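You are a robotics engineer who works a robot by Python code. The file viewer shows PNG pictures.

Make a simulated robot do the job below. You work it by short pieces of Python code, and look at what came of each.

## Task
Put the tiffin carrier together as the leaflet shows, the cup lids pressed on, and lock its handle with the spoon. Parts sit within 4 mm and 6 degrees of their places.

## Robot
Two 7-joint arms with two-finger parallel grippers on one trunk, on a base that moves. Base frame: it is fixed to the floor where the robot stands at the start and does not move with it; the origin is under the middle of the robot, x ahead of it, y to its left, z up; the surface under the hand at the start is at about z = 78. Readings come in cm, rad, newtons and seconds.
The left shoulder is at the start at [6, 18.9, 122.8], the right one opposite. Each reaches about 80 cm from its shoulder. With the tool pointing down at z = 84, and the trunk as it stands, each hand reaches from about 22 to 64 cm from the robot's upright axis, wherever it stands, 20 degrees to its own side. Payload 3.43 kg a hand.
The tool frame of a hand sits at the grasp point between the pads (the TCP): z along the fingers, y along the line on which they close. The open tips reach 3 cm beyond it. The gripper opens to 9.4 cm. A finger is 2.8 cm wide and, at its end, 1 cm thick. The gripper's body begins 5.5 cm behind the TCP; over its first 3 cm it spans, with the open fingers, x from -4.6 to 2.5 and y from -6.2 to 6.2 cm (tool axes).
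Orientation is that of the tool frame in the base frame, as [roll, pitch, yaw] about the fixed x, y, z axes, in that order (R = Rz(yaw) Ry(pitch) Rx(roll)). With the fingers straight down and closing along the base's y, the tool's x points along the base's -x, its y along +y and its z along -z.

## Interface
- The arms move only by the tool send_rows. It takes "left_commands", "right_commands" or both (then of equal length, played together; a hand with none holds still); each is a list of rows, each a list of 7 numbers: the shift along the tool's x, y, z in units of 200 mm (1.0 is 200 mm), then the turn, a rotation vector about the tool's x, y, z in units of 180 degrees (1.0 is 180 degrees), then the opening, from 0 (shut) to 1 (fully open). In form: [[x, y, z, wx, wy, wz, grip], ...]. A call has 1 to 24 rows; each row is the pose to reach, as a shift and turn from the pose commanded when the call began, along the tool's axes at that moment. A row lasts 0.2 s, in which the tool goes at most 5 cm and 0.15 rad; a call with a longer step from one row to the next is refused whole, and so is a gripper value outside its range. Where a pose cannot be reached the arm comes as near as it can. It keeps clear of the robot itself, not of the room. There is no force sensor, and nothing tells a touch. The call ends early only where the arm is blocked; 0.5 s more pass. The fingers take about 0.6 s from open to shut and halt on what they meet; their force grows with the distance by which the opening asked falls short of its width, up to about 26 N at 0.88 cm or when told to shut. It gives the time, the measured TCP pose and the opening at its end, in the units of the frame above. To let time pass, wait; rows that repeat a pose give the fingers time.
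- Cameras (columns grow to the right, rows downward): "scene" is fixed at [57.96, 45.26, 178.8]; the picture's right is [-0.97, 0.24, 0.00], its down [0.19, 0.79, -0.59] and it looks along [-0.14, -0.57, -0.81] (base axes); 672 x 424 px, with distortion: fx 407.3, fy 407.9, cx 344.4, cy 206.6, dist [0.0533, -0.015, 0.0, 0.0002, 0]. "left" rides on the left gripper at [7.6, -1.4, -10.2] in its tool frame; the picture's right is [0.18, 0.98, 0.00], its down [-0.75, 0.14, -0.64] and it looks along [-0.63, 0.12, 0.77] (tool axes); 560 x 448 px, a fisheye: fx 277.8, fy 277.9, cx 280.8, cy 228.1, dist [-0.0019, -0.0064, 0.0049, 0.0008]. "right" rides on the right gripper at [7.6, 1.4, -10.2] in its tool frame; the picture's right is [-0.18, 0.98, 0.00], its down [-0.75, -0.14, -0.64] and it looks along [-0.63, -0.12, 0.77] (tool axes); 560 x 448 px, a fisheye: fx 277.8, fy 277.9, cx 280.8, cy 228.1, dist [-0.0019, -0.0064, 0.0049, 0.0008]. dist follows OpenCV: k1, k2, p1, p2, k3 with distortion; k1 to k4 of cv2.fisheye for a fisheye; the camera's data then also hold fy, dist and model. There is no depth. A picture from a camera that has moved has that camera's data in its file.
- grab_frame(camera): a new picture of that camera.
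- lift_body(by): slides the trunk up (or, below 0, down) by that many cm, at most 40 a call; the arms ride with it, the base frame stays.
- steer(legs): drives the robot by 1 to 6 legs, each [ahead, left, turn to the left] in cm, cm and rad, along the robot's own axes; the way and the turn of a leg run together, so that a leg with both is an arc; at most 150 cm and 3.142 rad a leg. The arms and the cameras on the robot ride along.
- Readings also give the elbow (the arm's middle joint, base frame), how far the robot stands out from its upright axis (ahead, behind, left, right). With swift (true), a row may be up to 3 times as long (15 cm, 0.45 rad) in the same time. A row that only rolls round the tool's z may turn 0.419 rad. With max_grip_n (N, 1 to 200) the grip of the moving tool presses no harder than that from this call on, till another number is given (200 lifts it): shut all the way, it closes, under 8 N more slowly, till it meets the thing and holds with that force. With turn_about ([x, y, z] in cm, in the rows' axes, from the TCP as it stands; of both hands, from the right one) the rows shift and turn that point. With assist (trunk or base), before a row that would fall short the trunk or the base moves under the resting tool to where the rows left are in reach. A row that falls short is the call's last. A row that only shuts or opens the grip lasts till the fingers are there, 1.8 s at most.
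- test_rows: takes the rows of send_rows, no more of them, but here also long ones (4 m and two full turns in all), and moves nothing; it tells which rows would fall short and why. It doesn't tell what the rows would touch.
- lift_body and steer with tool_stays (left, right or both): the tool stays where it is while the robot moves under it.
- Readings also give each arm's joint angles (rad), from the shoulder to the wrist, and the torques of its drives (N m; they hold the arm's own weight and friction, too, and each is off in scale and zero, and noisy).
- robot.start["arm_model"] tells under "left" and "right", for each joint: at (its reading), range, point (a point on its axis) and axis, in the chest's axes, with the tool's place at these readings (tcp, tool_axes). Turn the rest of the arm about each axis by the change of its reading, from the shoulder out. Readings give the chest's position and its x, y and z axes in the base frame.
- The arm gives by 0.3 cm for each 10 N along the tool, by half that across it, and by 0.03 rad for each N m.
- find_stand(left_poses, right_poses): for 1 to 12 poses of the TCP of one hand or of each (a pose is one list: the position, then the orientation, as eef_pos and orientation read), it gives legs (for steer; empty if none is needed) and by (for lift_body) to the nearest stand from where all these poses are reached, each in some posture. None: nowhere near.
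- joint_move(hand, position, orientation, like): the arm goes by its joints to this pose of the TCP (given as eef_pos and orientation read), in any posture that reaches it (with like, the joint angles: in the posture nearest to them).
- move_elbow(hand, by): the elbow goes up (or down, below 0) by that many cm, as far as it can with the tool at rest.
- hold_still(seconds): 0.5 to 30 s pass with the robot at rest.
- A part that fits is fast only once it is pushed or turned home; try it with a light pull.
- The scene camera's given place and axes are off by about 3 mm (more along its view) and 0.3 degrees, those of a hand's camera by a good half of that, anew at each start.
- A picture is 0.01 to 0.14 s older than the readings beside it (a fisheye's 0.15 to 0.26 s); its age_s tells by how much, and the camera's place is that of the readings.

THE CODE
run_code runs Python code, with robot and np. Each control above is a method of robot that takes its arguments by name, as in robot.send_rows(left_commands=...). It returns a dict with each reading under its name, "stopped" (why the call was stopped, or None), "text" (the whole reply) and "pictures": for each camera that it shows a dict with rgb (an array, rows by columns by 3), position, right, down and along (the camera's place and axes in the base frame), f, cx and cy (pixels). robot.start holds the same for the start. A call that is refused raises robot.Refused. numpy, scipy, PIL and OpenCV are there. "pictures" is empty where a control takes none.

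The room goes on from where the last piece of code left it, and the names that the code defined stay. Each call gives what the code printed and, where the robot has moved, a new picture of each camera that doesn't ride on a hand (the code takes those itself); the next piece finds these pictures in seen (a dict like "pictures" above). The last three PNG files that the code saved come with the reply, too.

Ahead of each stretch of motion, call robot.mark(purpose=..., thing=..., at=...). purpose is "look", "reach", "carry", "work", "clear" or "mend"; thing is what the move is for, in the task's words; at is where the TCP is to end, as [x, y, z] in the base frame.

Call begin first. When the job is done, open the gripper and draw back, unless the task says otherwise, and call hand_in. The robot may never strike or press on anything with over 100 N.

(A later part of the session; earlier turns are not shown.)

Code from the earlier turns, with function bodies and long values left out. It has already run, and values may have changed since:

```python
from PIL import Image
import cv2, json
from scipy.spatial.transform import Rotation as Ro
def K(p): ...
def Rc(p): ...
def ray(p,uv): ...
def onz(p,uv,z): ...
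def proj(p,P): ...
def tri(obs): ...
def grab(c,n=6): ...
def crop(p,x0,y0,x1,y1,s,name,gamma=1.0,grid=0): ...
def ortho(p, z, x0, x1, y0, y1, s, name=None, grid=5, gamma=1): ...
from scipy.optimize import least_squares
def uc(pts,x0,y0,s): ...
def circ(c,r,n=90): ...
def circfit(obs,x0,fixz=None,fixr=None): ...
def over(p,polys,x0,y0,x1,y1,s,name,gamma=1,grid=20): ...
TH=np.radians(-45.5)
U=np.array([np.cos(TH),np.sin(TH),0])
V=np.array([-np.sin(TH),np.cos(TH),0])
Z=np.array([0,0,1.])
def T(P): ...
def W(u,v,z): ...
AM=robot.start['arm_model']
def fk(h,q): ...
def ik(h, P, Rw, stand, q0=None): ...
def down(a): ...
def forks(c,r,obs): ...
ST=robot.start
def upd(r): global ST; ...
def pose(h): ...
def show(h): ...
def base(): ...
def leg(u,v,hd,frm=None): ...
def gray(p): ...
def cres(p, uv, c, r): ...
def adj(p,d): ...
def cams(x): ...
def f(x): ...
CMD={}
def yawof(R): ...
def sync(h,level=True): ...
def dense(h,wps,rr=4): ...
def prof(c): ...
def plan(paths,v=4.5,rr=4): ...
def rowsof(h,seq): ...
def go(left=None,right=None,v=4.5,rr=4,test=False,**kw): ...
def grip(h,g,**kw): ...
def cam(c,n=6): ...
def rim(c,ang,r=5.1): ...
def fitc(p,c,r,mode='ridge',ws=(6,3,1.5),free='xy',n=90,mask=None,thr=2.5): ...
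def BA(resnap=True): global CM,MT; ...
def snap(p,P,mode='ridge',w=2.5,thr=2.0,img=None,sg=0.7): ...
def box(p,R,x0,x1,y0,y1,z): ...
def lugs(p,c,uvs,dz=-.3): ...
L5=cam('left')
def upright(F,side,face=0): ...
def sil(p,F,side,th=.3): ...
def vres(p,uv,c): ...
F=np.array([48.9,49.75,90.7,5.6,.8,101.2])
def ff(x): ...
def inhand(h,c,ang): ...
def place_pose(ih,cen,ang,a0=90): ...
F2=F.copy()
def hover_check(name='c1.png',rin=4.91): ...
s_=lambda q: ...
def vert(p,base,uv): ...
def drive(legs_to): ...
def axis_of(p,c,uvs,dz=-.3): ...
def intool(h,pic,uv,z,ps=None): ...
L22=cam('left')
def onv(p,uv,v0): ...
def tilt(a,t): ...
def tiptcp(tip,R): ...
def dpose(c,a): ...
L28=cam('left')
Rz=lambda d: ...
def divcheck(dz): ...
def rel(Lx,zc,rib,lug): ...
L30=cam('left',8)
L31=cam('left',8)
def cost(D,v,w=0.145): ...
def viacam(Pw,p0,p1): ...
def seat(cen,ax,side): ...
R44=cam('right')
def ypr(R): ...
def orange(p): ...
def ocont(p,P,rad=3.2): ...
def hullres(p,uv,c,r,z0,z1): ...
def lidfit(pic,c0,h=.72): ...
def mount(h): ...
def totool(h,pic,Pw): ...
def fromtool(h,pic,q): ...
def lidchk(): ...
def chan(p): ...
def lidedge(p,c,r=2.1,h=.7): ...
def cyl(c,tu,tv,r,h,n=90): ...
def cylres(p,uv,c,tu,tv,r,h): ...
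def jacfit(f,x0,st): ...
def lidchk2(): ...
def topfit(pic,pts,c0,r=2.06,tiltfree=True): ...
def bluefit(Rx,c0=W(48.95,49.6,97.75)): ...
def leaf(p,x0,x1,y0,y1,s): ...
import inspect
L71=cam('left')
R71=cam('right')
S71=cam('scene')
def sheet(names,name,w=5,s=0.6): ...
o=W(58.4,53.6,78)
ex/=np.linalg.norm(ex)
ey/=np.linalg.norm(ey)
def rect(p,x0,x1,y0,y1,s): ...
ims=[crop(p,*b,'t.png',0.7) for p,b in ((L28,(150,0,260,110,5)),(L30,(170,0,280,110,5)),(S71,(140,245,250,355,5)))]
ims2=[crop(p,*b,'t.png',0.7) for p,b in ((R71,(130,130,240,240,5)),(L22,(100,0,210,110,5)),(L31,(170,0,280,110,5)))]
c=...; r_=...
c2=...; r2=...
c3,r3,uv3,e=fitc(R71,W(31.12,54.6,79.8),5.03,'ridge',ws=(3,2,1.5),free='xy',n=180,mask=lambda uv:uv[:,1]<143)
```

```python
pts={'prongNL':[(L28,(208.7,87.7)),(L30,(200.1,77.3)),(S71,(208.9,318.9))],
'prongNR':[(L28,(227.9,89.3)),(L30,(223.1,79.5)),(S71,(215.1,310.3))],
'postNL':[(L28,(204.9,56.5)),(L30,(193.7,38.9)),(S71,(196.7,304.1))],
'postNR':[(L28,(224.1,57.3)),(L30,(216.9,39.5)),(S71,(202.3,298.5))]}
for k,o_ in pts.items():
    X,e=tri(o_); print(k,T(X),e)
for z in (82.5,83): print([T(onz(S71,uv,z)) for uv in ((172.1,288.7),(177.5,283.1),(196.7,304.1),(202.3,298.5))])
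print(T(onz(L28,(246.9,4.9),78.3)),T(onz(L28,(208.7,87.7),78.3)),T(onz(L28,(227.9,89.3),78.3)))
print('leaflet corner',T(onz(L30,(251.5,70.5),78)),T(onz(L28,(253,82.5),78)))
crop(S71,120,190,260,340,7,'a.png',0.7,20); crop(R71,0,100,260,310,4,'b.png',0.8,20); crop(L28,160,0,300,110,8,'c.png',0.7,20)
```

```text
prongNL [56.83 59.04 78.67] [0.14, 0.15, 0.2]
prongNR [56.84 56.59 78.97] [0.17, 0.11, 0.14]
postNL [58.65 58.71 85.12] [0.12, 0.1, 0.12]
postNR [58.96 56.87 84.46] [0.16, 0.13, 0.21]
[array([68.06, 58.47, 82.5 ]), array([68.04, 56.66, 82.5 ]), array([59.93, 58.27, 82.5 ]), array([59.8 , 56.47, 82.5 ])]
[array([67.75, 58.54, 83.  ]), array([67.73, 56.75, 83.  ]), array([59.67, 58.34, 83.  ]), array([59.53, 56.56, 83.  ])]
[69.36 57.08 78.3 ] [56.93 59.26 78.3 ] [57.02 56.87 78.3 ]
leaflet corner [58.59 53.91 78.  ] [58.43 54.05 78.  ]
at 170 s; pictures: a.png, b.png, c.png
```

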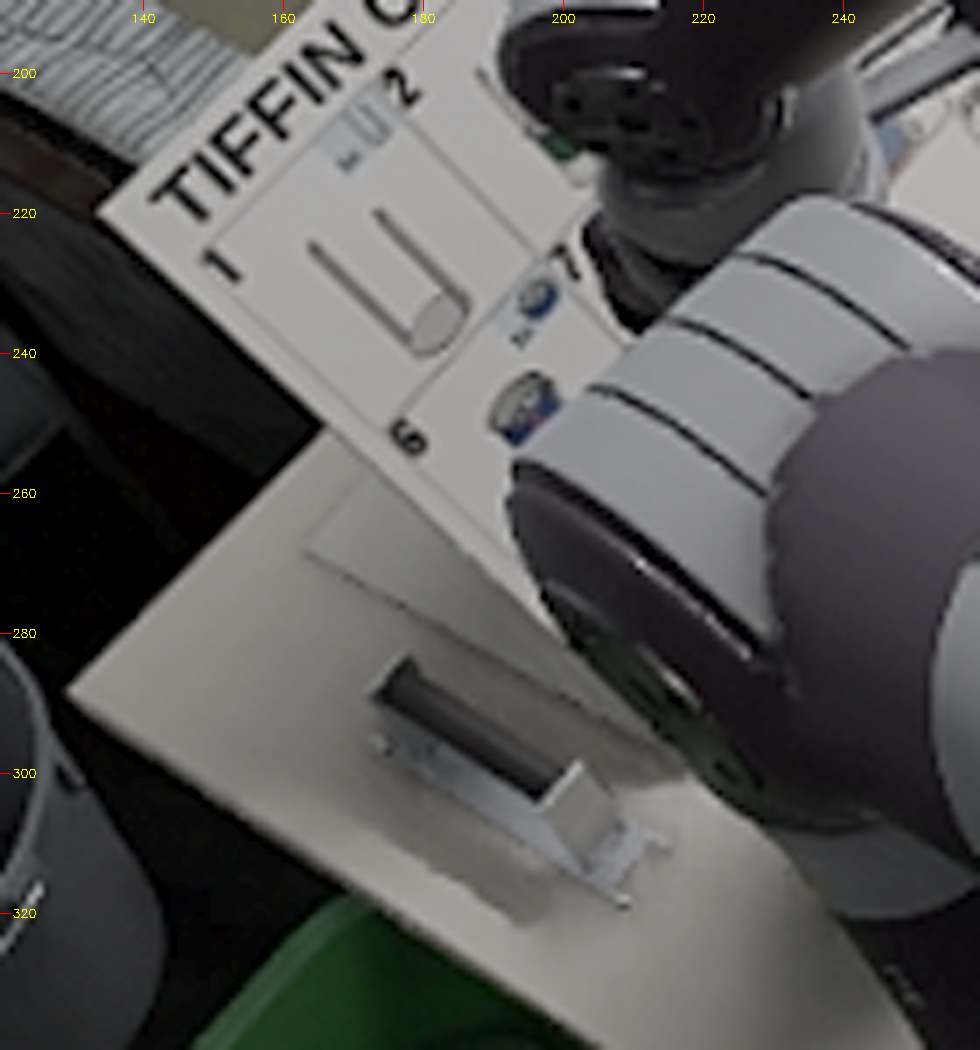

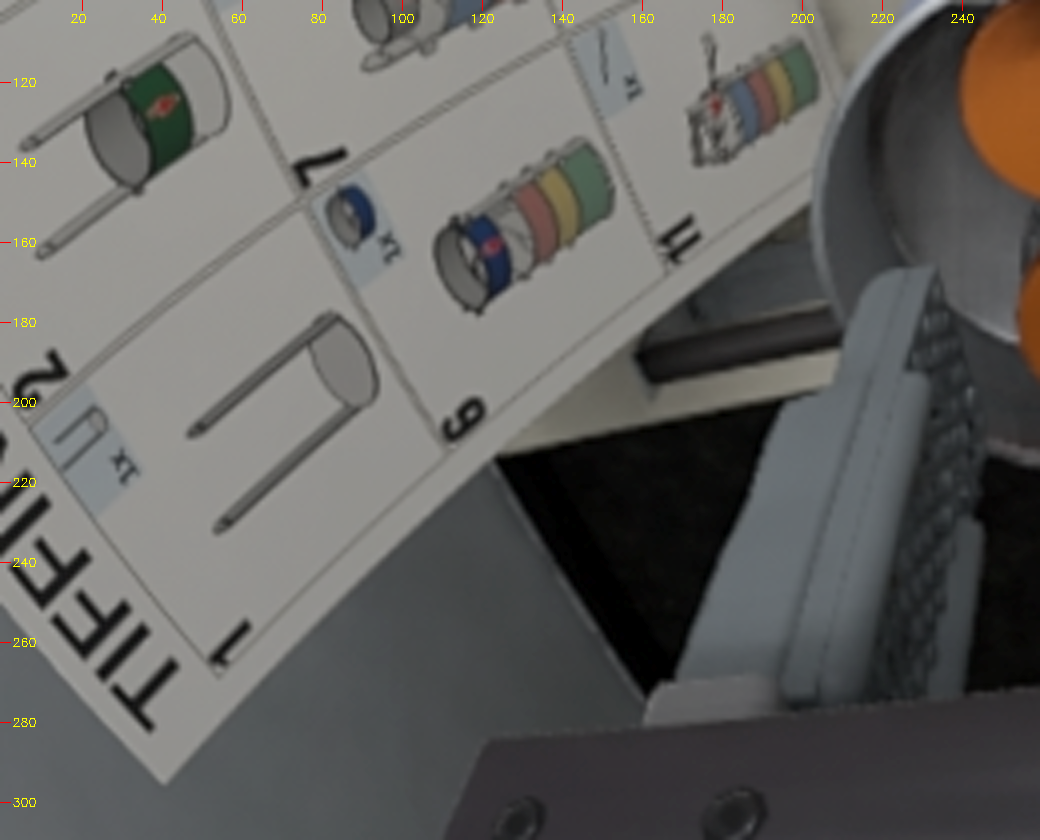

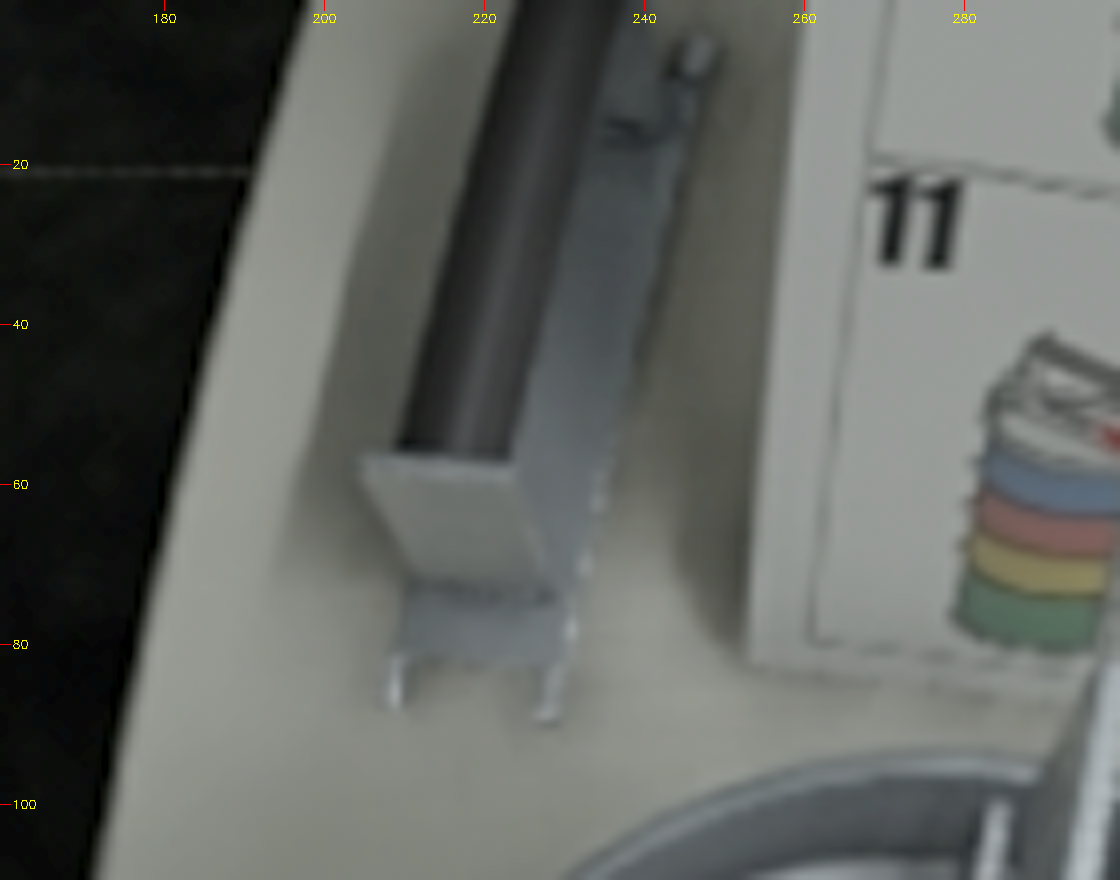

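```python
print({k:(np.round(v,2).tolist() if not isinstance(v,(str,dict,type(None))) else '') for k,v in ST.items() if k not in('text','pictures')})
ql=[v for k,v in ST.items() if 'joint' in k and 'left' in k and 'torq' not in k]; qr=[v for k,v in ST.items() if 'joint' in k and 'right' in k and 'torq' not in k]
for stand in [(-0.5,42,-20,122),(-0.5,42,-20,126),(-1,41,-24,124),(-1.5,39,-20,124)]:
    print(stand)
    for nm,h,P,R_,j7 in [('hgrasp a0','left',W(62,58,85.5),down(1),None),('hhover','left',W(62,58,95),down(1),None),('hhigh','left',W(56,56,111),down(45),None),('hplace90','left',W(49,49,106),down(91),None),('hplace-90','left',W(49,51,106),down(-89),None),
        ('sgrasp0','right',W(28.4,-5.4,82),tilt(95.5,0),None),('sgrasp30','right',W(28.4,-6.5,81.5),tilt(95.5,-30),None),('sgrasp40','right',W(28.4,-6.8,81.5),tilt(95.5,-40),None),
        ('sins0','right',W(49.1,41.3,101),tilt(91,0),None),('sins30','right',W(49.1,40.3,101),tilt(91,-30),None),('sins40','right',W(49.1,40,101),tilt(91,-40),None),('sstart35','right',W(49.3,26,101),tilt(91,-35),None)]:
        print('  ',nm,ik(h,P,R_,stand))
```

```text
{'stopped': '', 'time_s': 169.6, 'left_eef_pos': [64.19, 19.62, 85.45], 'left_orientation': [-3.14, 0.0, 2.37], 'left_finger_gap': 2.78, 'left_joint angles': [-0.08, 1.01, 0.74, 1.57, -0.01, -0.18, 0.12], 'left_joint torques': [0.46, -12.01, -5.15, 0.28, -0.08, 0.08, -0.02], 'left_elbow': [64.72, 18.67, 133.4], 'right_eef_pos': [68.79, -0.05, 105.18], 'right_orientation': [3.14, -0.0, -2.35], 'right_finger_gap': 4.74, 'right_joint angles': [-0.52, 0.92, 0.37, 1.03, 0.0, 0.83, -1.08], 'right_joint torques': [-0.23, -15.58, -10.14, -4.77, 0.06, 0.14, -0.02], 'right_elbow': [47.09, 6.27, 141.79], "right joints allow a turn about the tool's z of": [4.01, -1.92], 'trunk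 travel left (down, up)': [-88.2, 10.8], 'robot x, y, heading': [28.67, 31.6, -0.8], 'stands out': [56.0, 26.4, 26.0, 27.7], 'chest position': [29.23, 31.85, 130.94], 'chest axes': [[0.69, -0.72, -0.0], [0.72, 0.69, -0.0], [0.0, -0.0, 1.0]]}
(-0.5, 42, -20, 122)
   hgrasp a0 (array([ 0.35,  1.31,  0.09,  1.1 , -0.  ,  0.64,  0.01]), 0.0)
   hhover (array([ 0.35,  1.04,  0.13,  1.23, -0.  ,  0.74,  0.01]), 0.0)
   hhigh (array([ 0.31,  0.5 ,  0.26,  1.47, -0.  ,  0.92,  0.82]), 0.0)
   hplace90 (array([0.12, 0.41, 0.33, 1.76, 0.  , 0.65, 1.82]), 0.0)
   hplace-90 (array([ 0.17,  0.45,  0.23,  1.84,  0.  ,  0.62, -1.38]), 0.0)
   sgrasp0 (array([ 0.4 ,  1.48, -0.42,  1.86, -0.  ,  0.22, -2.41]), 0.0)
   sgrasp30 (array([ 0.55,  1.62, -0.19,  1.16, -2.81, -1.04,  0.34]), 0.34)
   sgrasp40 (array([ 0.59,  1.93, -0.42,  0.85, -2.8 , -1.41,  0.38]), 0.0)
   sins0 (array([-0.71,  1.17, -0.22,  1.24,  0.  ,  0.93, -1.23]), 0.48)
   sins30 (array([-0.51,  1.12, -0.19,  1.44,  0.73,  0.81, -1.95]), 0.91)
   sins40 (array([-0.44,  1.19, -0.22,  1.42,  0.92,  0.93, -2.14]), 0.26)
   sstart35 (array([-0.21,  1.14, -0.22,  1.5 ,  0.76,  0.93, -2.25]), 1.99)
(-0.5, 42, -20, 126)
   hgrasp a0 (array([ 0.35,  1.54, -0.15,  1.14, -0.  ,  0.62,  0.01]), 0.0)
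   hhover (array([ 0.35,  1.07,  0.3 ,  1.06, -0.  ,  0.72,  0.01]), 0.0)
   hhigh (array([ 0.31,  0.6 ,  0.2 ,  1.54, -0.  ,  0.8 ,  0.82]), 0.0)
   hplace90 (array([0.12, 0.55, 0.26, 1.82, 0.  , 0.52, 1.82]), 0.0)
   hplace-90 (array([ 0.17,  0.52,  0.29,  1.81,  0.  ,  0.52, -1.38]), 0.0)
   sgrasp0 (array([ 0.4 ,  1.37,  0.04,  1.52, -0.  ,  0.21, -2.41]), 0.0)
   sgrasp30 (array([ 0.55,  1.84, -0.34,  1.03, -2.83, -1.08,  0.36]), 0.0)
   sgrasp40 (array([ 0.59,  2.04, -0.4 ,  0.72, -2.8 , -1.4 ,  0.38]), 0.94)
   sins0 (array([-0.71,  1.38, -0.42,  1.27,  0.  ,  0.91, -1.23]), 0.0)
   sins30 (array([-0.5 ,  1.19, -0.1 ,  1.3 , -2.4 , -0.82,  1.17]), 0.0)
   sins40 (array([-0.44,  1.09,  0.2 ,  1.11,  0.93,  0.93, -2.15]), 0.0)
   sstart35 (array([-0.2 ,  1.24, -0.22,  1.42,  0.77,  0.93, -2.27]), 1.24)
(-1, 41, -24, 124)
   hgrasp a0 (array([ 0.46,  1.33,  0.14,  1.05, -0.  ,  0.62, -0.03]), 0.0)
   hhover (array([ 0.46,  0.96,  0.4 ,  1.05, -0.  ,  0.74, -0.03]), 0.0)
   hhigh (array([ 0.42,  0.43,  0.45,  1.39, -0.  ,  0.88,  0.78]), 0.0)
   hplace90 (array([ 0.24,  0.47,  0.27,  1.85, -0.  ,  0.56,  1.77]), 0.0)
   hplace-90 (array([ 0.29,  0.44,  0.32,  1.83, -0.  ,  0.56, -1.42]), 0.0)
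   sgrasp0 (array([ 0.28,  1.45, -0.22,  1.68, -0.  ,  0.23, -2.36]), 0.0)
   sgrasp30 (array([ 0.44,  1.54,  0.18,  0.76, -2.82, -1.11,  0.4 ]), 0.0)
   sgrasp40 (array([ 0.48,  2.01, -0.39,  0.7 , -2.78, -1.44,  0.42]), 0.46)
   sins0 (array([-0.78,  1.26, -0.22,  1.14,  0.  ,  0.93, -1.23]), 1.23)
   sins30 (array([-0.58,  1.1 ,  0.14,  1.02, -2.47, -0.92,  1.29]), 0.0)
   sins40 (array([-0.52,  1.13,  0.13,  1.04, -2.26, -0.98,  1.09]), 0.0)
   sstart35 (array([-0.29,  1.07,  0.25,  0.93, -2.45, -1.1 ,  1.03]), 0.0)
(-1.5, 39, -20, 124)
   hgrasp a0 (array([ 0.41,  1.43,  0.03,  1.  , -0.  ,  0.68, -0.05]), 0.0)
   hhover (array([ 0.41,  1.16,  0.05,  1.18, -0.  ,  0.76, -0.05]), 0.0)
   hhigh (array([ 0.38,  0.47,  0.46,  1.29, -0.  ,  0.93,  0.76]), 0.0)
   hplace90 (array([ 0.2 ,  0.44,  0.37,  1.72, -0.  ,  0.61,  1.74]), 0.0)
   hplace-90 (array([ 0.25,  0.46,  0.33,  1.76, -0.  ,  0.59, -1.46]), 0.0)
   sgrasp0 (array([ 0.32,  1.35, -0.06,  1.69, -0.  ,  0.16, -2.34]), 0.0)
   sgrasp30 (array([ 0.5 ,  1.54,  0.04,  1.06, -2.78, -0.98,  0.36]), 0.0)
   sgrasp40 (array([ 0.53,  1.68,  0.1 ,  0.67, -2.76, -1.32,  0.38]), 0.0)
   sins0 (array([-0.75,  1.26, -0.22,  1.14,  0.  ,  0.93, -1.18]), 1.22)
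   sins30 (array([-0.56,  1.13,  0.04,  1.13, -2.45, -0.87,  1.3 ]), 0.0)
   sins40 (array([-0.49,  1.26, -0.18,  1.27,  0.92,  0.93, -2.07]), 0.0)
   sstart35 (array([-0.26,  1.21, -0.22,  1.41,  0.77,  0.93, -2.2 ]), 1.42)
at 170 s; pictures: none, as the robot has not moved
```

```python
qR=np.array(ST['right_joint angles']); qL=np.array(ST['left_joint angles'])
def ikA(h,P,Rw,stand,q0):
    Rb=Ro.from_euler('z',TH+np.radians(stand[2])).as_matrix(); o=W(stand[0],stand[1],stand[3])
    p=Rb.T@(P-o); R=Rb.T@Rw; rg=np.array(AM[h]['range'])
    def f(q):
        a,b,_=fk(h,q); return np.r_[a-p,30*Ro.from_matrix(b.T@R).as_rotvec(),0.02*(q[2]-0.5)]
    s=least_squares(f,np.clip(q0,rg[:,0]+.05,rg[:,1]-.05),bounds=(rg[:,0]+.03,rg[:,1]-.03),max_nfev=100)
    return s.x.round(2).tolist(),round(float(np.linalg.norm(s.fun[:6])),2)
q0=np.array([0,1,.5,1.3,0.3,.6,-2.])
for stand in [(-3,31,0,131),(-3,27,0,131),(-3,27,0,135),(-3,24,0,133),(-3,31,0,135)]:
    print(stand)
    for nm,h,P,R_ in [('hover','right',W(28.4,-8,90),tilt(95.5,-34)),('grasp','right',W(28.4,-6.5,82),tilt(95.5,-34)),('mid','right',W(38,5,98),tilt(93,-34)),
        ('start','right',W(49.3,26,101),tilt(91,-34)),('end','right',W(49.1,40.3,101),tilt(91,-34))]:
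        print('  ',nm,ikA(h,P,R_,stand,q0))
```

```text
(-3, 31, 0, 131)
   hover ([0.87, 1.18, 0.5, 1.16, 0.44, 0.85, -2.92], 0.0)
   grasp ([0.84, 1.45, 0.5, 0.91, 0.46, 0.84, -2.92], 0.0)
   mid ([0.48, 0.92, 0.5, 1.42, 0.75, 0.79, -2.76], 0.0)
   start ([-0.05, 0.95, 0.5, 1.12, 0.91, 0.79, -2.26], 0.0)
   end ([-0.35, 1.02, 0.5, 0.93, 0.94, 0.72, -1.98], 0.0)
(-3, 27, 0, 131)
   hover ([0.8, 1.14, 0.51, 1.31, 0.54, 0.74, -2.97], 0.0)
   grasp ([0.77, 1.38, 0.56, 1.02, 0.57, 0.73, -2.97], 0.0)
   mid ([0.39, 0.9, 0.5, 1.5, 0.86, 0.73, -2.8], 0.0)
   start ([-0.14, 0.96, 0.5, 1.09, 0.94, 0.76, -2.21], 0.0)
   end ([-0.42, 1.07, 0.5, 0.82, 0.9, 0.72, -1.85], 0.0)
(-3, 27, 0, 135)
   hover ([0.8, 1.28, 0.51, 1.18, 0.54, 0.74, -2.97], 0.0)
   grasp ([0.77, 1.56, 0.5, 0.88, 0.55, 0.76, -2.95], 0.0)
   mid ([0.39, 1.02, 0.5, 1.41, 0.89, 0.71, -2.84], 0.0)
   start ([-0.14, 1.08, 0.5, 1.01, 0.97, 0.74, -2.24], 0.0)
   end ([-0.42, 1.19, 0.5, 0.71, 0.91, 0.71, -1.87], 0.0)
(-3, 24, 0, 133)
   hover ([0.74, 1.07, 0.77, 1.13, 0.6, 0.72, -2.97], 0.0)
   grasp ([0.71, 1.37, 0.73, 0.88, 0.63, 0.72, -2.97], 0.0)
   mid ([0.31, 0.95, 0.5, 1.51, 0.98, 0.68, -2.86], 0.0)
   start ([-0.2, 1.03, 0.5, 1.02, 0.97, 0.73, -2.17], 0.0)
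   end ([-0.47, 1.18, 0.5, 0.64, 0.85, 0.73, -1.75], 0.0)
(-3, 31, 0, 135)
   hover ([0.87, 1.32, 0.5, 1.02, 0.43, 0.86, -2.91], 0.0)
   grasp ([0.84, 1.61, 0.5, 0.68, 0.43, 0.89, -2.88], 0.0)
   mid ([0.48, 1.04, 0.5, 1.33, 0.77, 0.76, -2.8], 0.0)
   start ([-0.05, 1.07, 0.5, 1.03, 0.94, 0.77, -2.3], 0.0)
   end ([-0.35, 1.14, 0.5, 0.84, 0.96, 0.7, -2.01], 0.0)
at 170 s; pictures: none, as the robot has not moved
```

```python
for stand in [(-2,33,-8,131),(-2,34,-12,131),(-1.5,35,-12,133),(-2.5,35,-5,131)]:
    print(stand)
    for nm,h,P,R_ in [('hover','right',W(28.4,-8,92),tilt(95.5,-34)),('grasp','right',W(28.4,-6.5,82),tilt(95.5,-34)),('mid','right',W(38,5,98),tilt(93,-34)),
        ('start','right',W(49.3,26,101),tilt(91,-34)),('end','right',W(49.1,40.3,101),tilt(91,-34))]:
        print('  ',nm,ikA(h,P,R_,stand,q0))
go(right=[(W(45,44,108),None,None),(W(34.5,8,97),tilt(103,-34),0.5)],test=True)
go(left=[(W(31.12,59.5,82.0),down(0.7),0.3)],test=True)
```

```text
(-2, 33, -8, 131)
   hover ([0.72, 1.15, 0.5, 1.11, 0.41, 0.93, -2.87], 0.0)
   grasp ([0.7, 1.49, 0.5, 0.77, 0.43, 0.93, -2.86], 0.0)
   mid ([0.35, 0.95, 0.5, 1.31, 0.69, 0.85, -2.7], 0.0)
   start ([-0.16, 0.99, 0.5, 1.01, 0.85, 0.84, -2.21], 0.0)
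   end ([-0.45, 1.06, 0.5, 0.84, 0.88, 0.77, -1.94], 0.0)
(-2, 34, -12, 131)
   hover ([0.64, 1.33, 0.15, 1.27, 0.42, 0.93, -2.86], 0.0)
   grasp ([0.62, 1.64, 0.19, 0.93, 0.43, 0.93, -2.85], 0.0)
   mid ([0.28, 0.98, 0.5, 1.22, 0.66, 0.9, -2.65], 0.0)
   start ([-0.21, 1.03, 0.5, 0.91, 0.8, 0.89, -2.16], 0.0)
   end ([-0.5, 1.1, 0.5, 0.75, 0.84, 0.81, -1.9], 0.0)
(-1.5, 35, -12, 133)
   hover ([0.66, 1.52, -0.1, 1.34, 0.41, 0.93, -2.87], 0.0)
   grasp ([0.64, 1.9, -0.22, 1.07, 0.42, 0.93, -2.86], 0.23)
   mid ([0.31, 1.04, 0.5, 1.17, 0.65, 0.89, -2.67], 0.0)
   start ([-0.19, 1.07, 0.5, 0.9, 0.82, 0.88, -2.21], 0.0)
   end ([-0.48, 1.13, 0.5, 0.77, 0.87, 0.79, -1.96], 0.0)
(-2.5, 35, -5, 131)
   hover ([0.81, 1.34, 0.14, 1.29, 0.39, 0.93, -2.89], 0.0)
   grasp ([0.79, 1.63, 0.2, 0.93, 0.4, 0.93, -2.88], 0.0)
   mid ([0.45, 0.96, 0.5, 1.27, 0.65, 0.88, -2.7], 0.0)
   start ([-0.06, 0.98, 0.5, 1.04, 0.84, 0.85, -2.25], 0.0)
   end ([-0.36, 1.02, 0.5, 0.93, 0.91, 0.75, -2.02], 0.0)
12 every row is in reach
2 every row is in reach
at 170 s; pictures: scene
```

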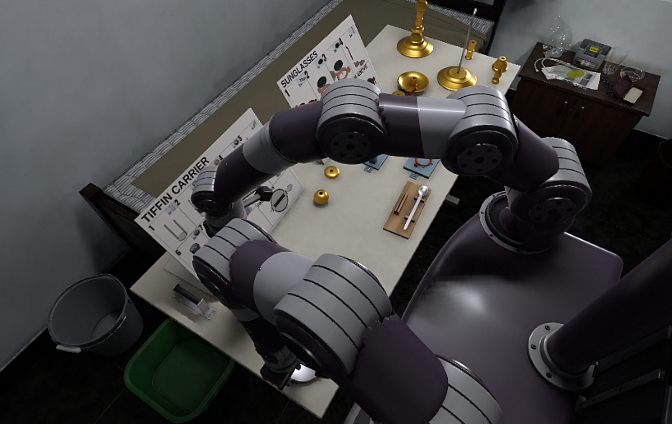

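```python
P=W(31.1,59.45,82.0)
robot.mark(purpose='reach',thing='steel lid',at=P.tolist())
r=go(left=[(P,down(0.7),0.3)],right=[(W(47.5,46,108.5),None,None),(W(47,26,104),tilt(91,-34),0.5)])
L72=cam('left'); R72=cam('right')
crop(L72,100,30,380,254,4,'a.png',0.8,20); crop(R72,0,0,560,448,2,'b.png',0.8,40)
print(ST['right_joint angles'])
```

```text
left uvz [31.23 59.4  82.01] a 0.72 z-axis [ 0.002 -0.002 -1.   ] gap 2.78 q [-0.072, 1.134, 0.73, 1.456, -0.012, -0.182, 0.103]
   meas-cmd [ 0.13 -0.05  0.01] [-0.0016 -0.002   0.0003]
right uvz [ 47.15  25.95 104.04] a 90.94 z-axis [-0.011  0.56  -0.828] gap 4.74 q [0.206, 0.75, 0.649, 1.162, 0.77, 0.899, -2.395]
   meas-cmd [ 0.15 -0.05  0.04] [ 0.0016  0.0022 -0.0011]
[0.206, 0.75, 0.649, 1.162, 0.77, 0.899, -2.395]
at 172 s; pictures: scene, a.png, b.png
```

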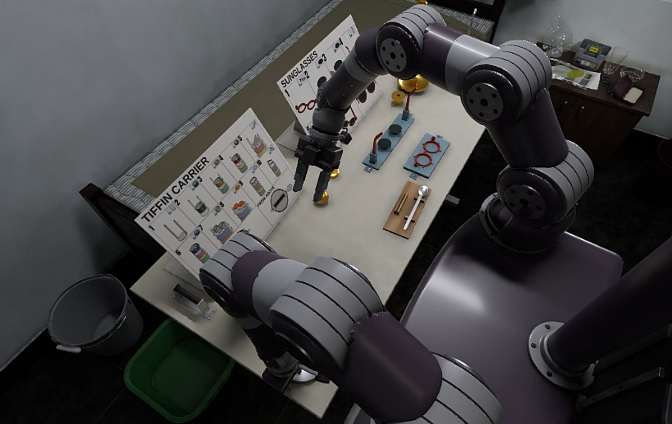

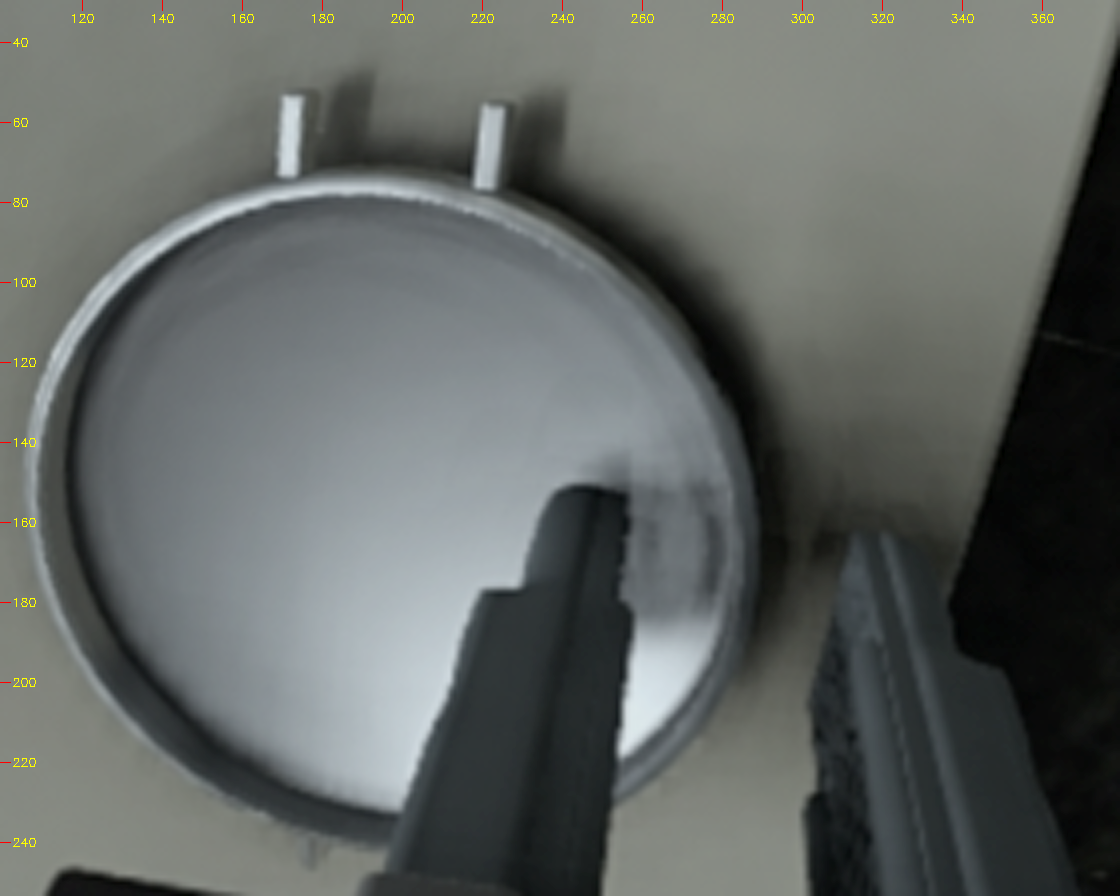

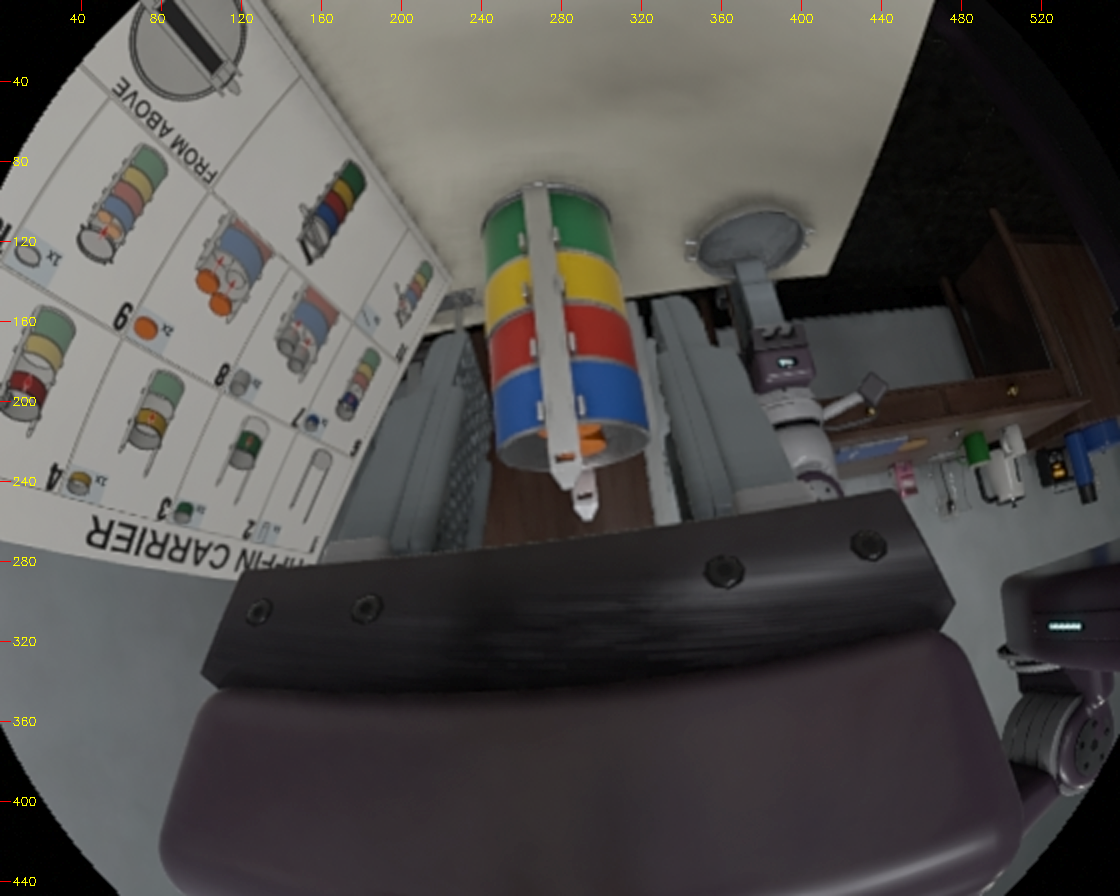

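```python
r=grip('left',0)
L73=cam('left')
mk=lambda uv:~((uv[:,1]>140)&(uv[:,0]>225))&(uv[:,1]<236)
c,r_,uv,e=fitc(L73,W(31.16,54.55,79.8),5.03,'ridge',ws=(5,3,1.5),free='xy',n=180,mask=mk); print(T(c),e)
c2,r_,uv,e=fitc(L73,c,5.03,'ridge',ws=(2,1.5),free='xyz',n=180,mask=mk); print(T(c2),e)
over(L73,[circ(c,4.91,90),circ(c,5.15,90)],90,30,370,254,4,'a.png',0.8)
```

```text
left uvz [31.26 59.42 82.03] a 0.55 z-axis [ 0.002 -0.001 -1.   ] gap 0.37 q [-0.072, 1.134, 0.728, 1.456, -0.005, -0.178, 0.098]
[30.92 54.47 79.8 ] 0.3
[30.91 54.5  79.84] 0.29
at 173 s; pictures: scene, a.png
```

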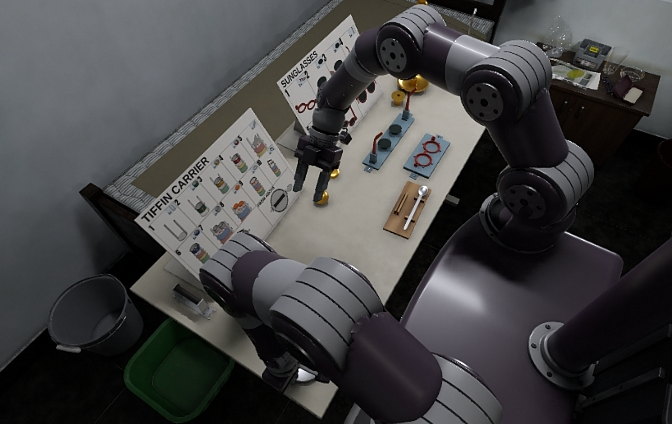

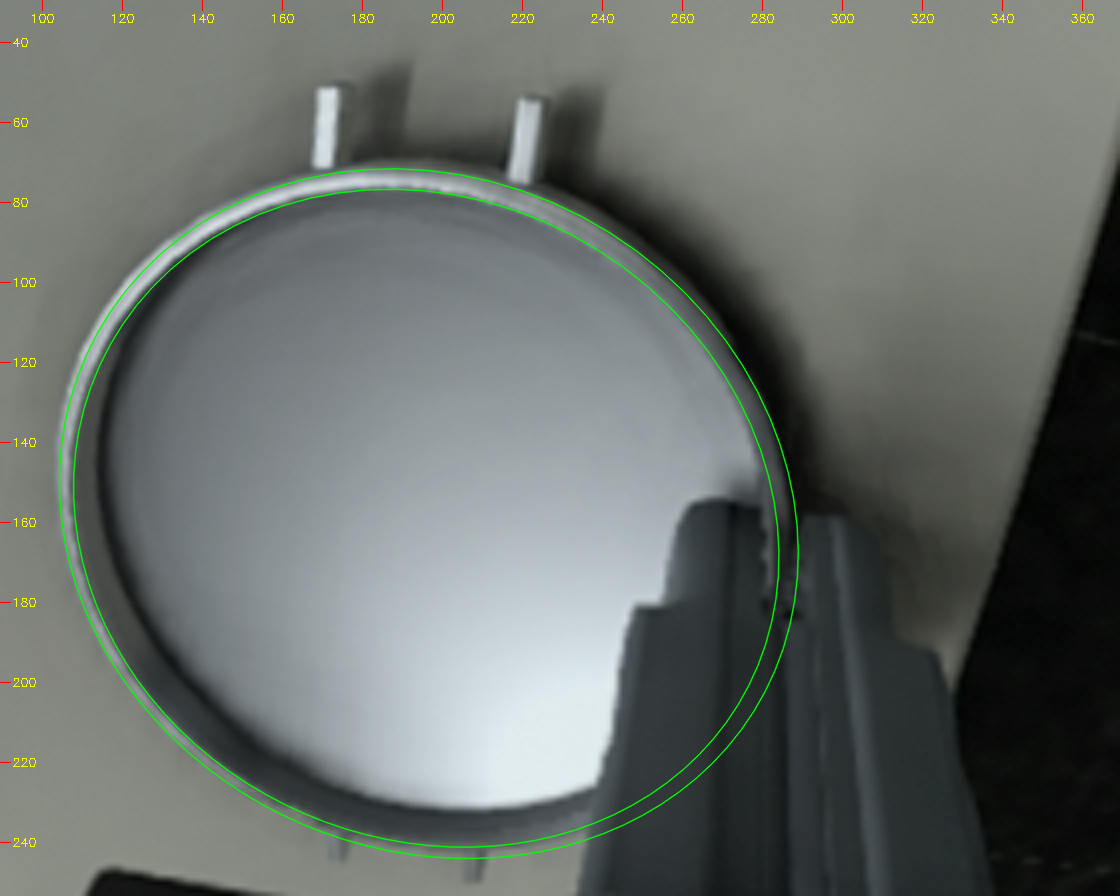

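```python
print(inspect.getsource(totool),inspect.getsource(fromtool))
near=np.array([T(onz(L73,uv,79.6)) for uv in ((171.5,51.5),(222.5,54))]); far=np.array([T(onz(L73,uv,79.6)) for uv in ((174,244.5),(207.5,249.5))])
print(near,far); d=far.mean(0)-near.mean(0); ang=np.degrees(np.arctan2(d[1],d[0])); print(ang,(far.mean(0)+near.mean(0))/2)
print(F2,F)
```

```text
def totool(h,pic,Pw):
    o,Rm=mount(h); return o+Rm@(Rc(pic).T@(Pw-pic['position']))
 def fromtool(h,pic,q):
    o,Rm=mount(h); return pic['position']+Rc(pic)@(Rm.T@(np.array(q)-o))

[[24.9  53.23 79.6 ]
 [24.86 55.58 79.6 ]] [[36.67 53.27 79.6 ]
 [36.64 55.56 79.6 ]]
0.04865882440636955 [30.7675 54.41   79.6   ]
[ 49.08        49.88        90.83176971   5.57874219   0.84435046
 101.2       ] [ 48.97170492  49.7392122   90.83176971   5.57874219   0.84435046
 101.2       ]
at 173 s; pictures: none, as the robot has not moved
```

```python
lid_t=totool('left',L73,c); lid_d=totool('left',L73,c+U*np.cos(np.radians(ang))+V*np.sin(np.radians(ang)))-lid_t
print(lid_t,lid_d)
IH=(lid_t,lid_d)
P,R_=place_pose(IH,W(49.03,49.9,104.1),90.8); print(T(P),yawof(R_))
robot.mark(purpose='carry',thing='steel lid',at=(P-Z*5.4).tolist())
r=go(left=[(W(31.1,59.4,87),down(0.7),0),(W(31.8,57,102),down(45),0),(W(36,52.5,107.4),down(78),0),(P+Z*0.9,R_,0,1.5),(P,R_,0)])
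L74=cam('left'); R74=cam('right')
crop(L74,60,0,400,272,3.5,'a.png',0.8,20); crop(R74,200,170,380,290,7,'b.png',0.8,20)
```

```text
[ 0.06862822 -4.93789086  2.20186699] [-0.99999185 -0.00591174  0.00102099]
[ 44.09  49.87 106.3 ] 91.13804117675915
left uvz [ 44.13  49.95 106.36] a 91.26 z-axis [-0.003  0.003 -1.   ] gap 0.37 q [-0.278, 0.684, 0.34, 1.593, -0.003, 0.527, 1.88]
   meas-cmd [0.04 0.08 0.06] [0.0029 0.0027 0.0021]
at 176 s; pictures: scene, a.png, b.png
```

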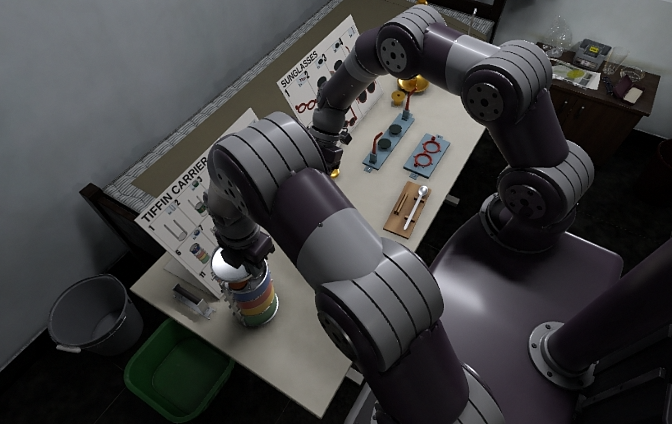

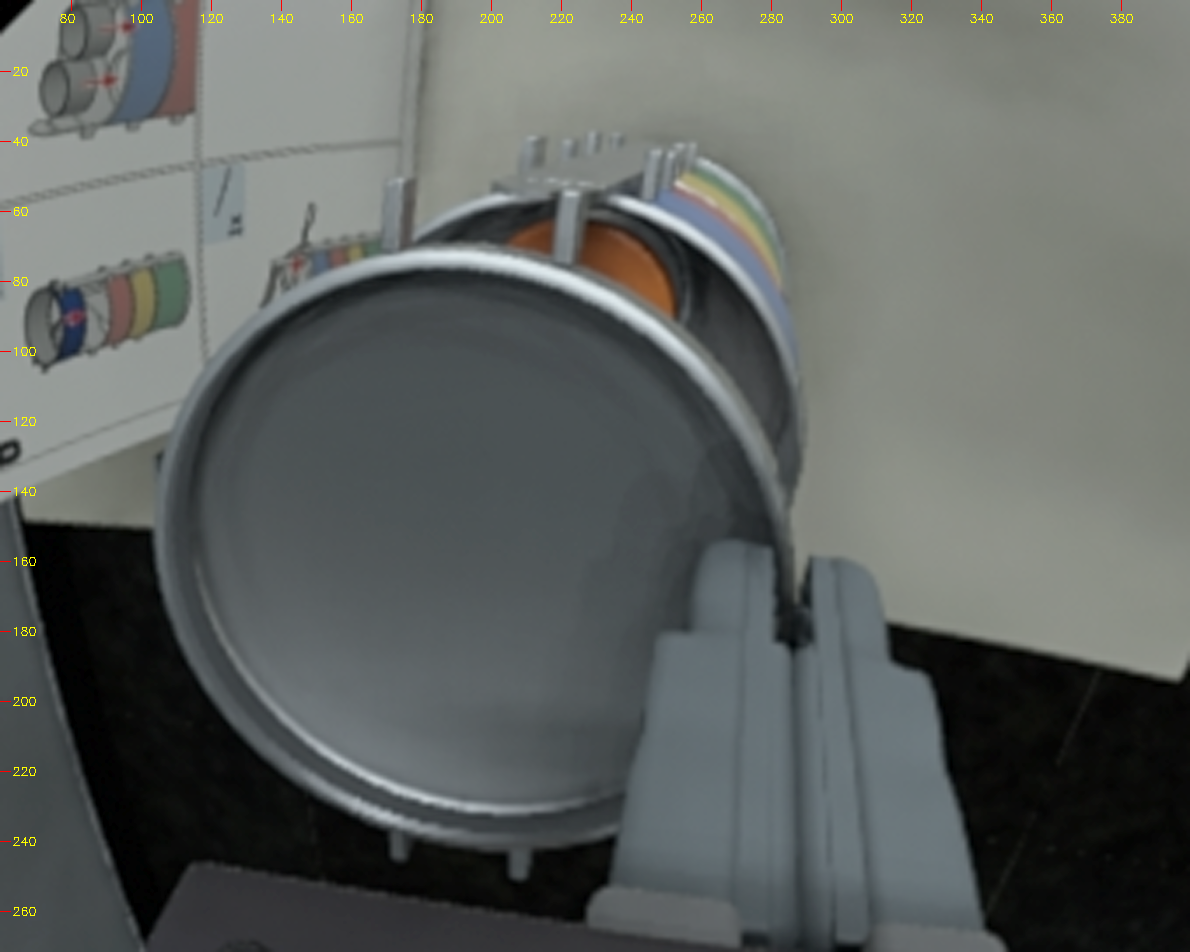

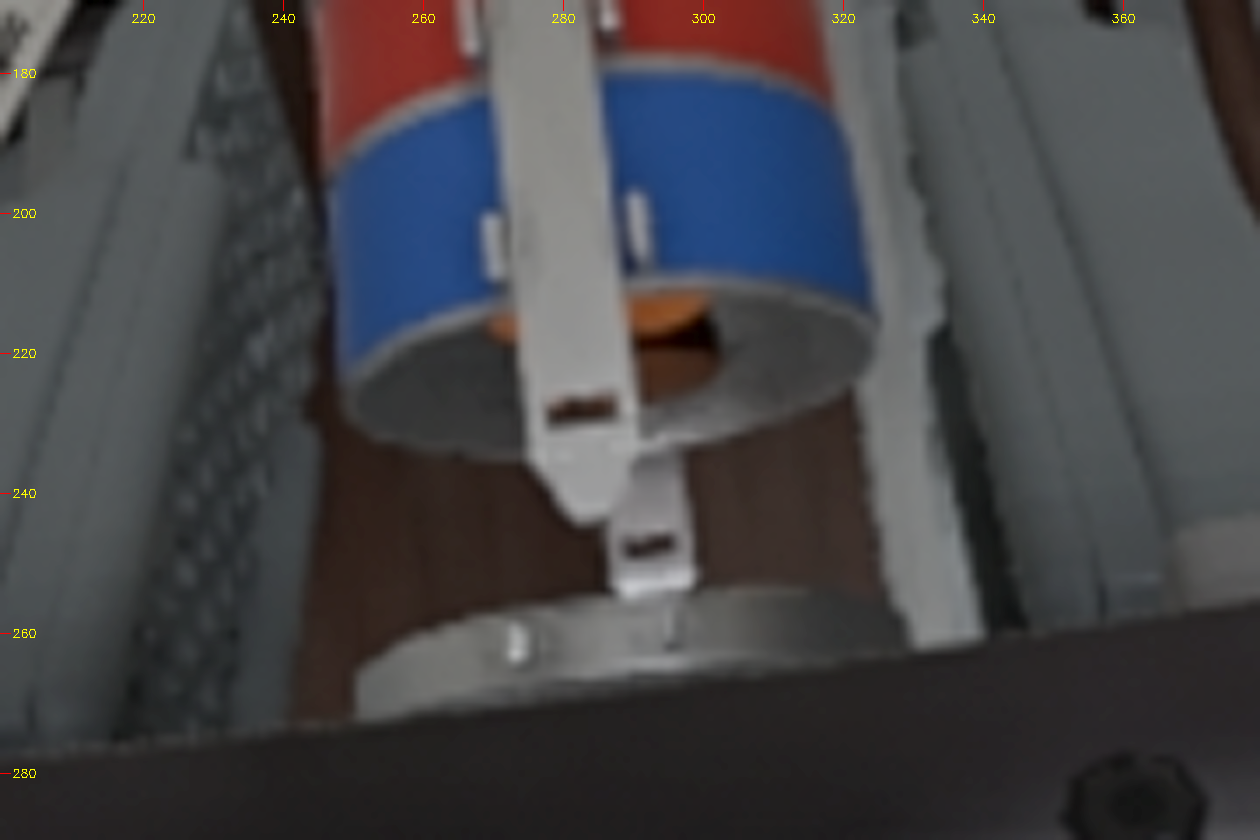

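```python
cl=fromtool('left',L74,lid_t); print('lid',T(cl))
cl2,_,uv,e=fitc(L74,cl,5.03,'ridge',ws=(2,1.5),free='xy',n=180,mask=lambda uv:(uv[:,1]<140)); print(T(cl2),e)
mk2=lambda uv:((uv[:,0]>232)&(uv[:,1]<112)&(uv[:,0]<290))|((uv[:,0]>180)&(uv[:,0]<203)&(uv[:,1]<68))
cb,_,uv,e=fitc(L74,W(49.03,49.9,97.65),5.03,'ridge',ws=(3,2,1.5),free='xy',n=240,mask=mk2); print('blue',T(cb),e,len(uv))
print('lid lugs',[T(onz(L74,p_,T(cl)[2]-.2)) for p_ in ((173,51.5),(223.5,54))])
print('blue lugs',[T(onz(L74,p_,97.3)) for p_ in ((211,39),(247,43))])
def upr(c_uv,yaw=90.83,side=-1,zt=101.3,w=.89):
    return upright([c_uv[0],c_uv[1],yaw,5.58,w,zt],side)
over(L74,[circ(cb,4.91,90),circ(cb,5.15,90),circ(cl2,5.15,90),upr(T(cb))],150,20,310,120,7,'a.png',0.8)
print('R lugs',[T(onv(R74,p_,43.95)) for p_ in ((273.3,261.5),(295.7,259))],'upright tip',T(onv(R74,(284.5,243.8),44.25)),'slot',T(onv(R74,(282.5,228),44.2)),'blue lugs',[T(onv(R74,p_,43.9)) for p_ in ((270,205),(291,202))])
```

```text
lid [ 49.03  50.01 104.2 ]
[ 49.01  49.95 104.2 ] 0.5
blue [48.89 49.66 97.65] 0.1 56
lid lugs [array([ 50.27,  44.  , 104.  ]), array([ 47.95,  43.93, 104.  ])]
blue lugs [array([50.13, 43.65, 97.3 ]), array([47.71, 43.65, 97.3 ])]
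R lugs [array([[ 50.59,  43.95, 103.16]]), array([[ 48.09,  43.95, 103.2 ]])] upright tip [[ 49.17  44.25 101.26]] slot [[49.19 44.2  99.41]] blue lugs [array([[50.33, 43.9 , 96.51]]), array([[47.84, 43.9 , 96.52]])]
at 176 s; pictures: a.png
```

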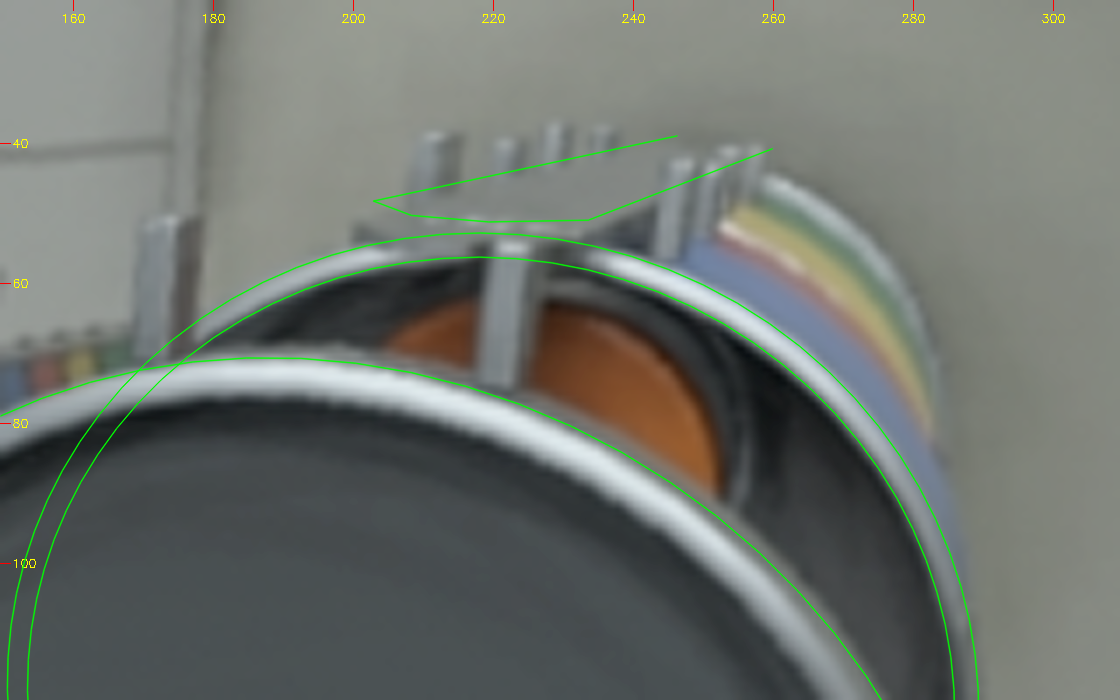

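```python
P=CMD['left'][0]+U*(-0.12)+V*(-0.2)-Z*4.1
r=go(left=[(P,CMD['left'][1],0)],v=2.0)
L75=cam('left'); R75=cam('right')
cl=fromtool('left',L75,lid_t); print('lid',T(cl))
crop(L75,80,20,320,260,4.5,'a.png',0.8,20); crop(R75,220,180,360,280,8,'b.png',0.8,20)
```

```text
left uvz [ 44.    49.75 102.13] a 91.14 z-axis [ 0.005 -0.001 -1.   ] gap 0.37 q [-0.283, 0.771, 0.377, 1.552, -0.005, 0.435, 1.888]
   meas-cmd [ 0.02  0.08 -0.07] [-0.0009 -0.0046  0.0001]
lid [ 48.88  49.65 100.  ]
at 177 s; pictures: scene, a.png, b.png
```

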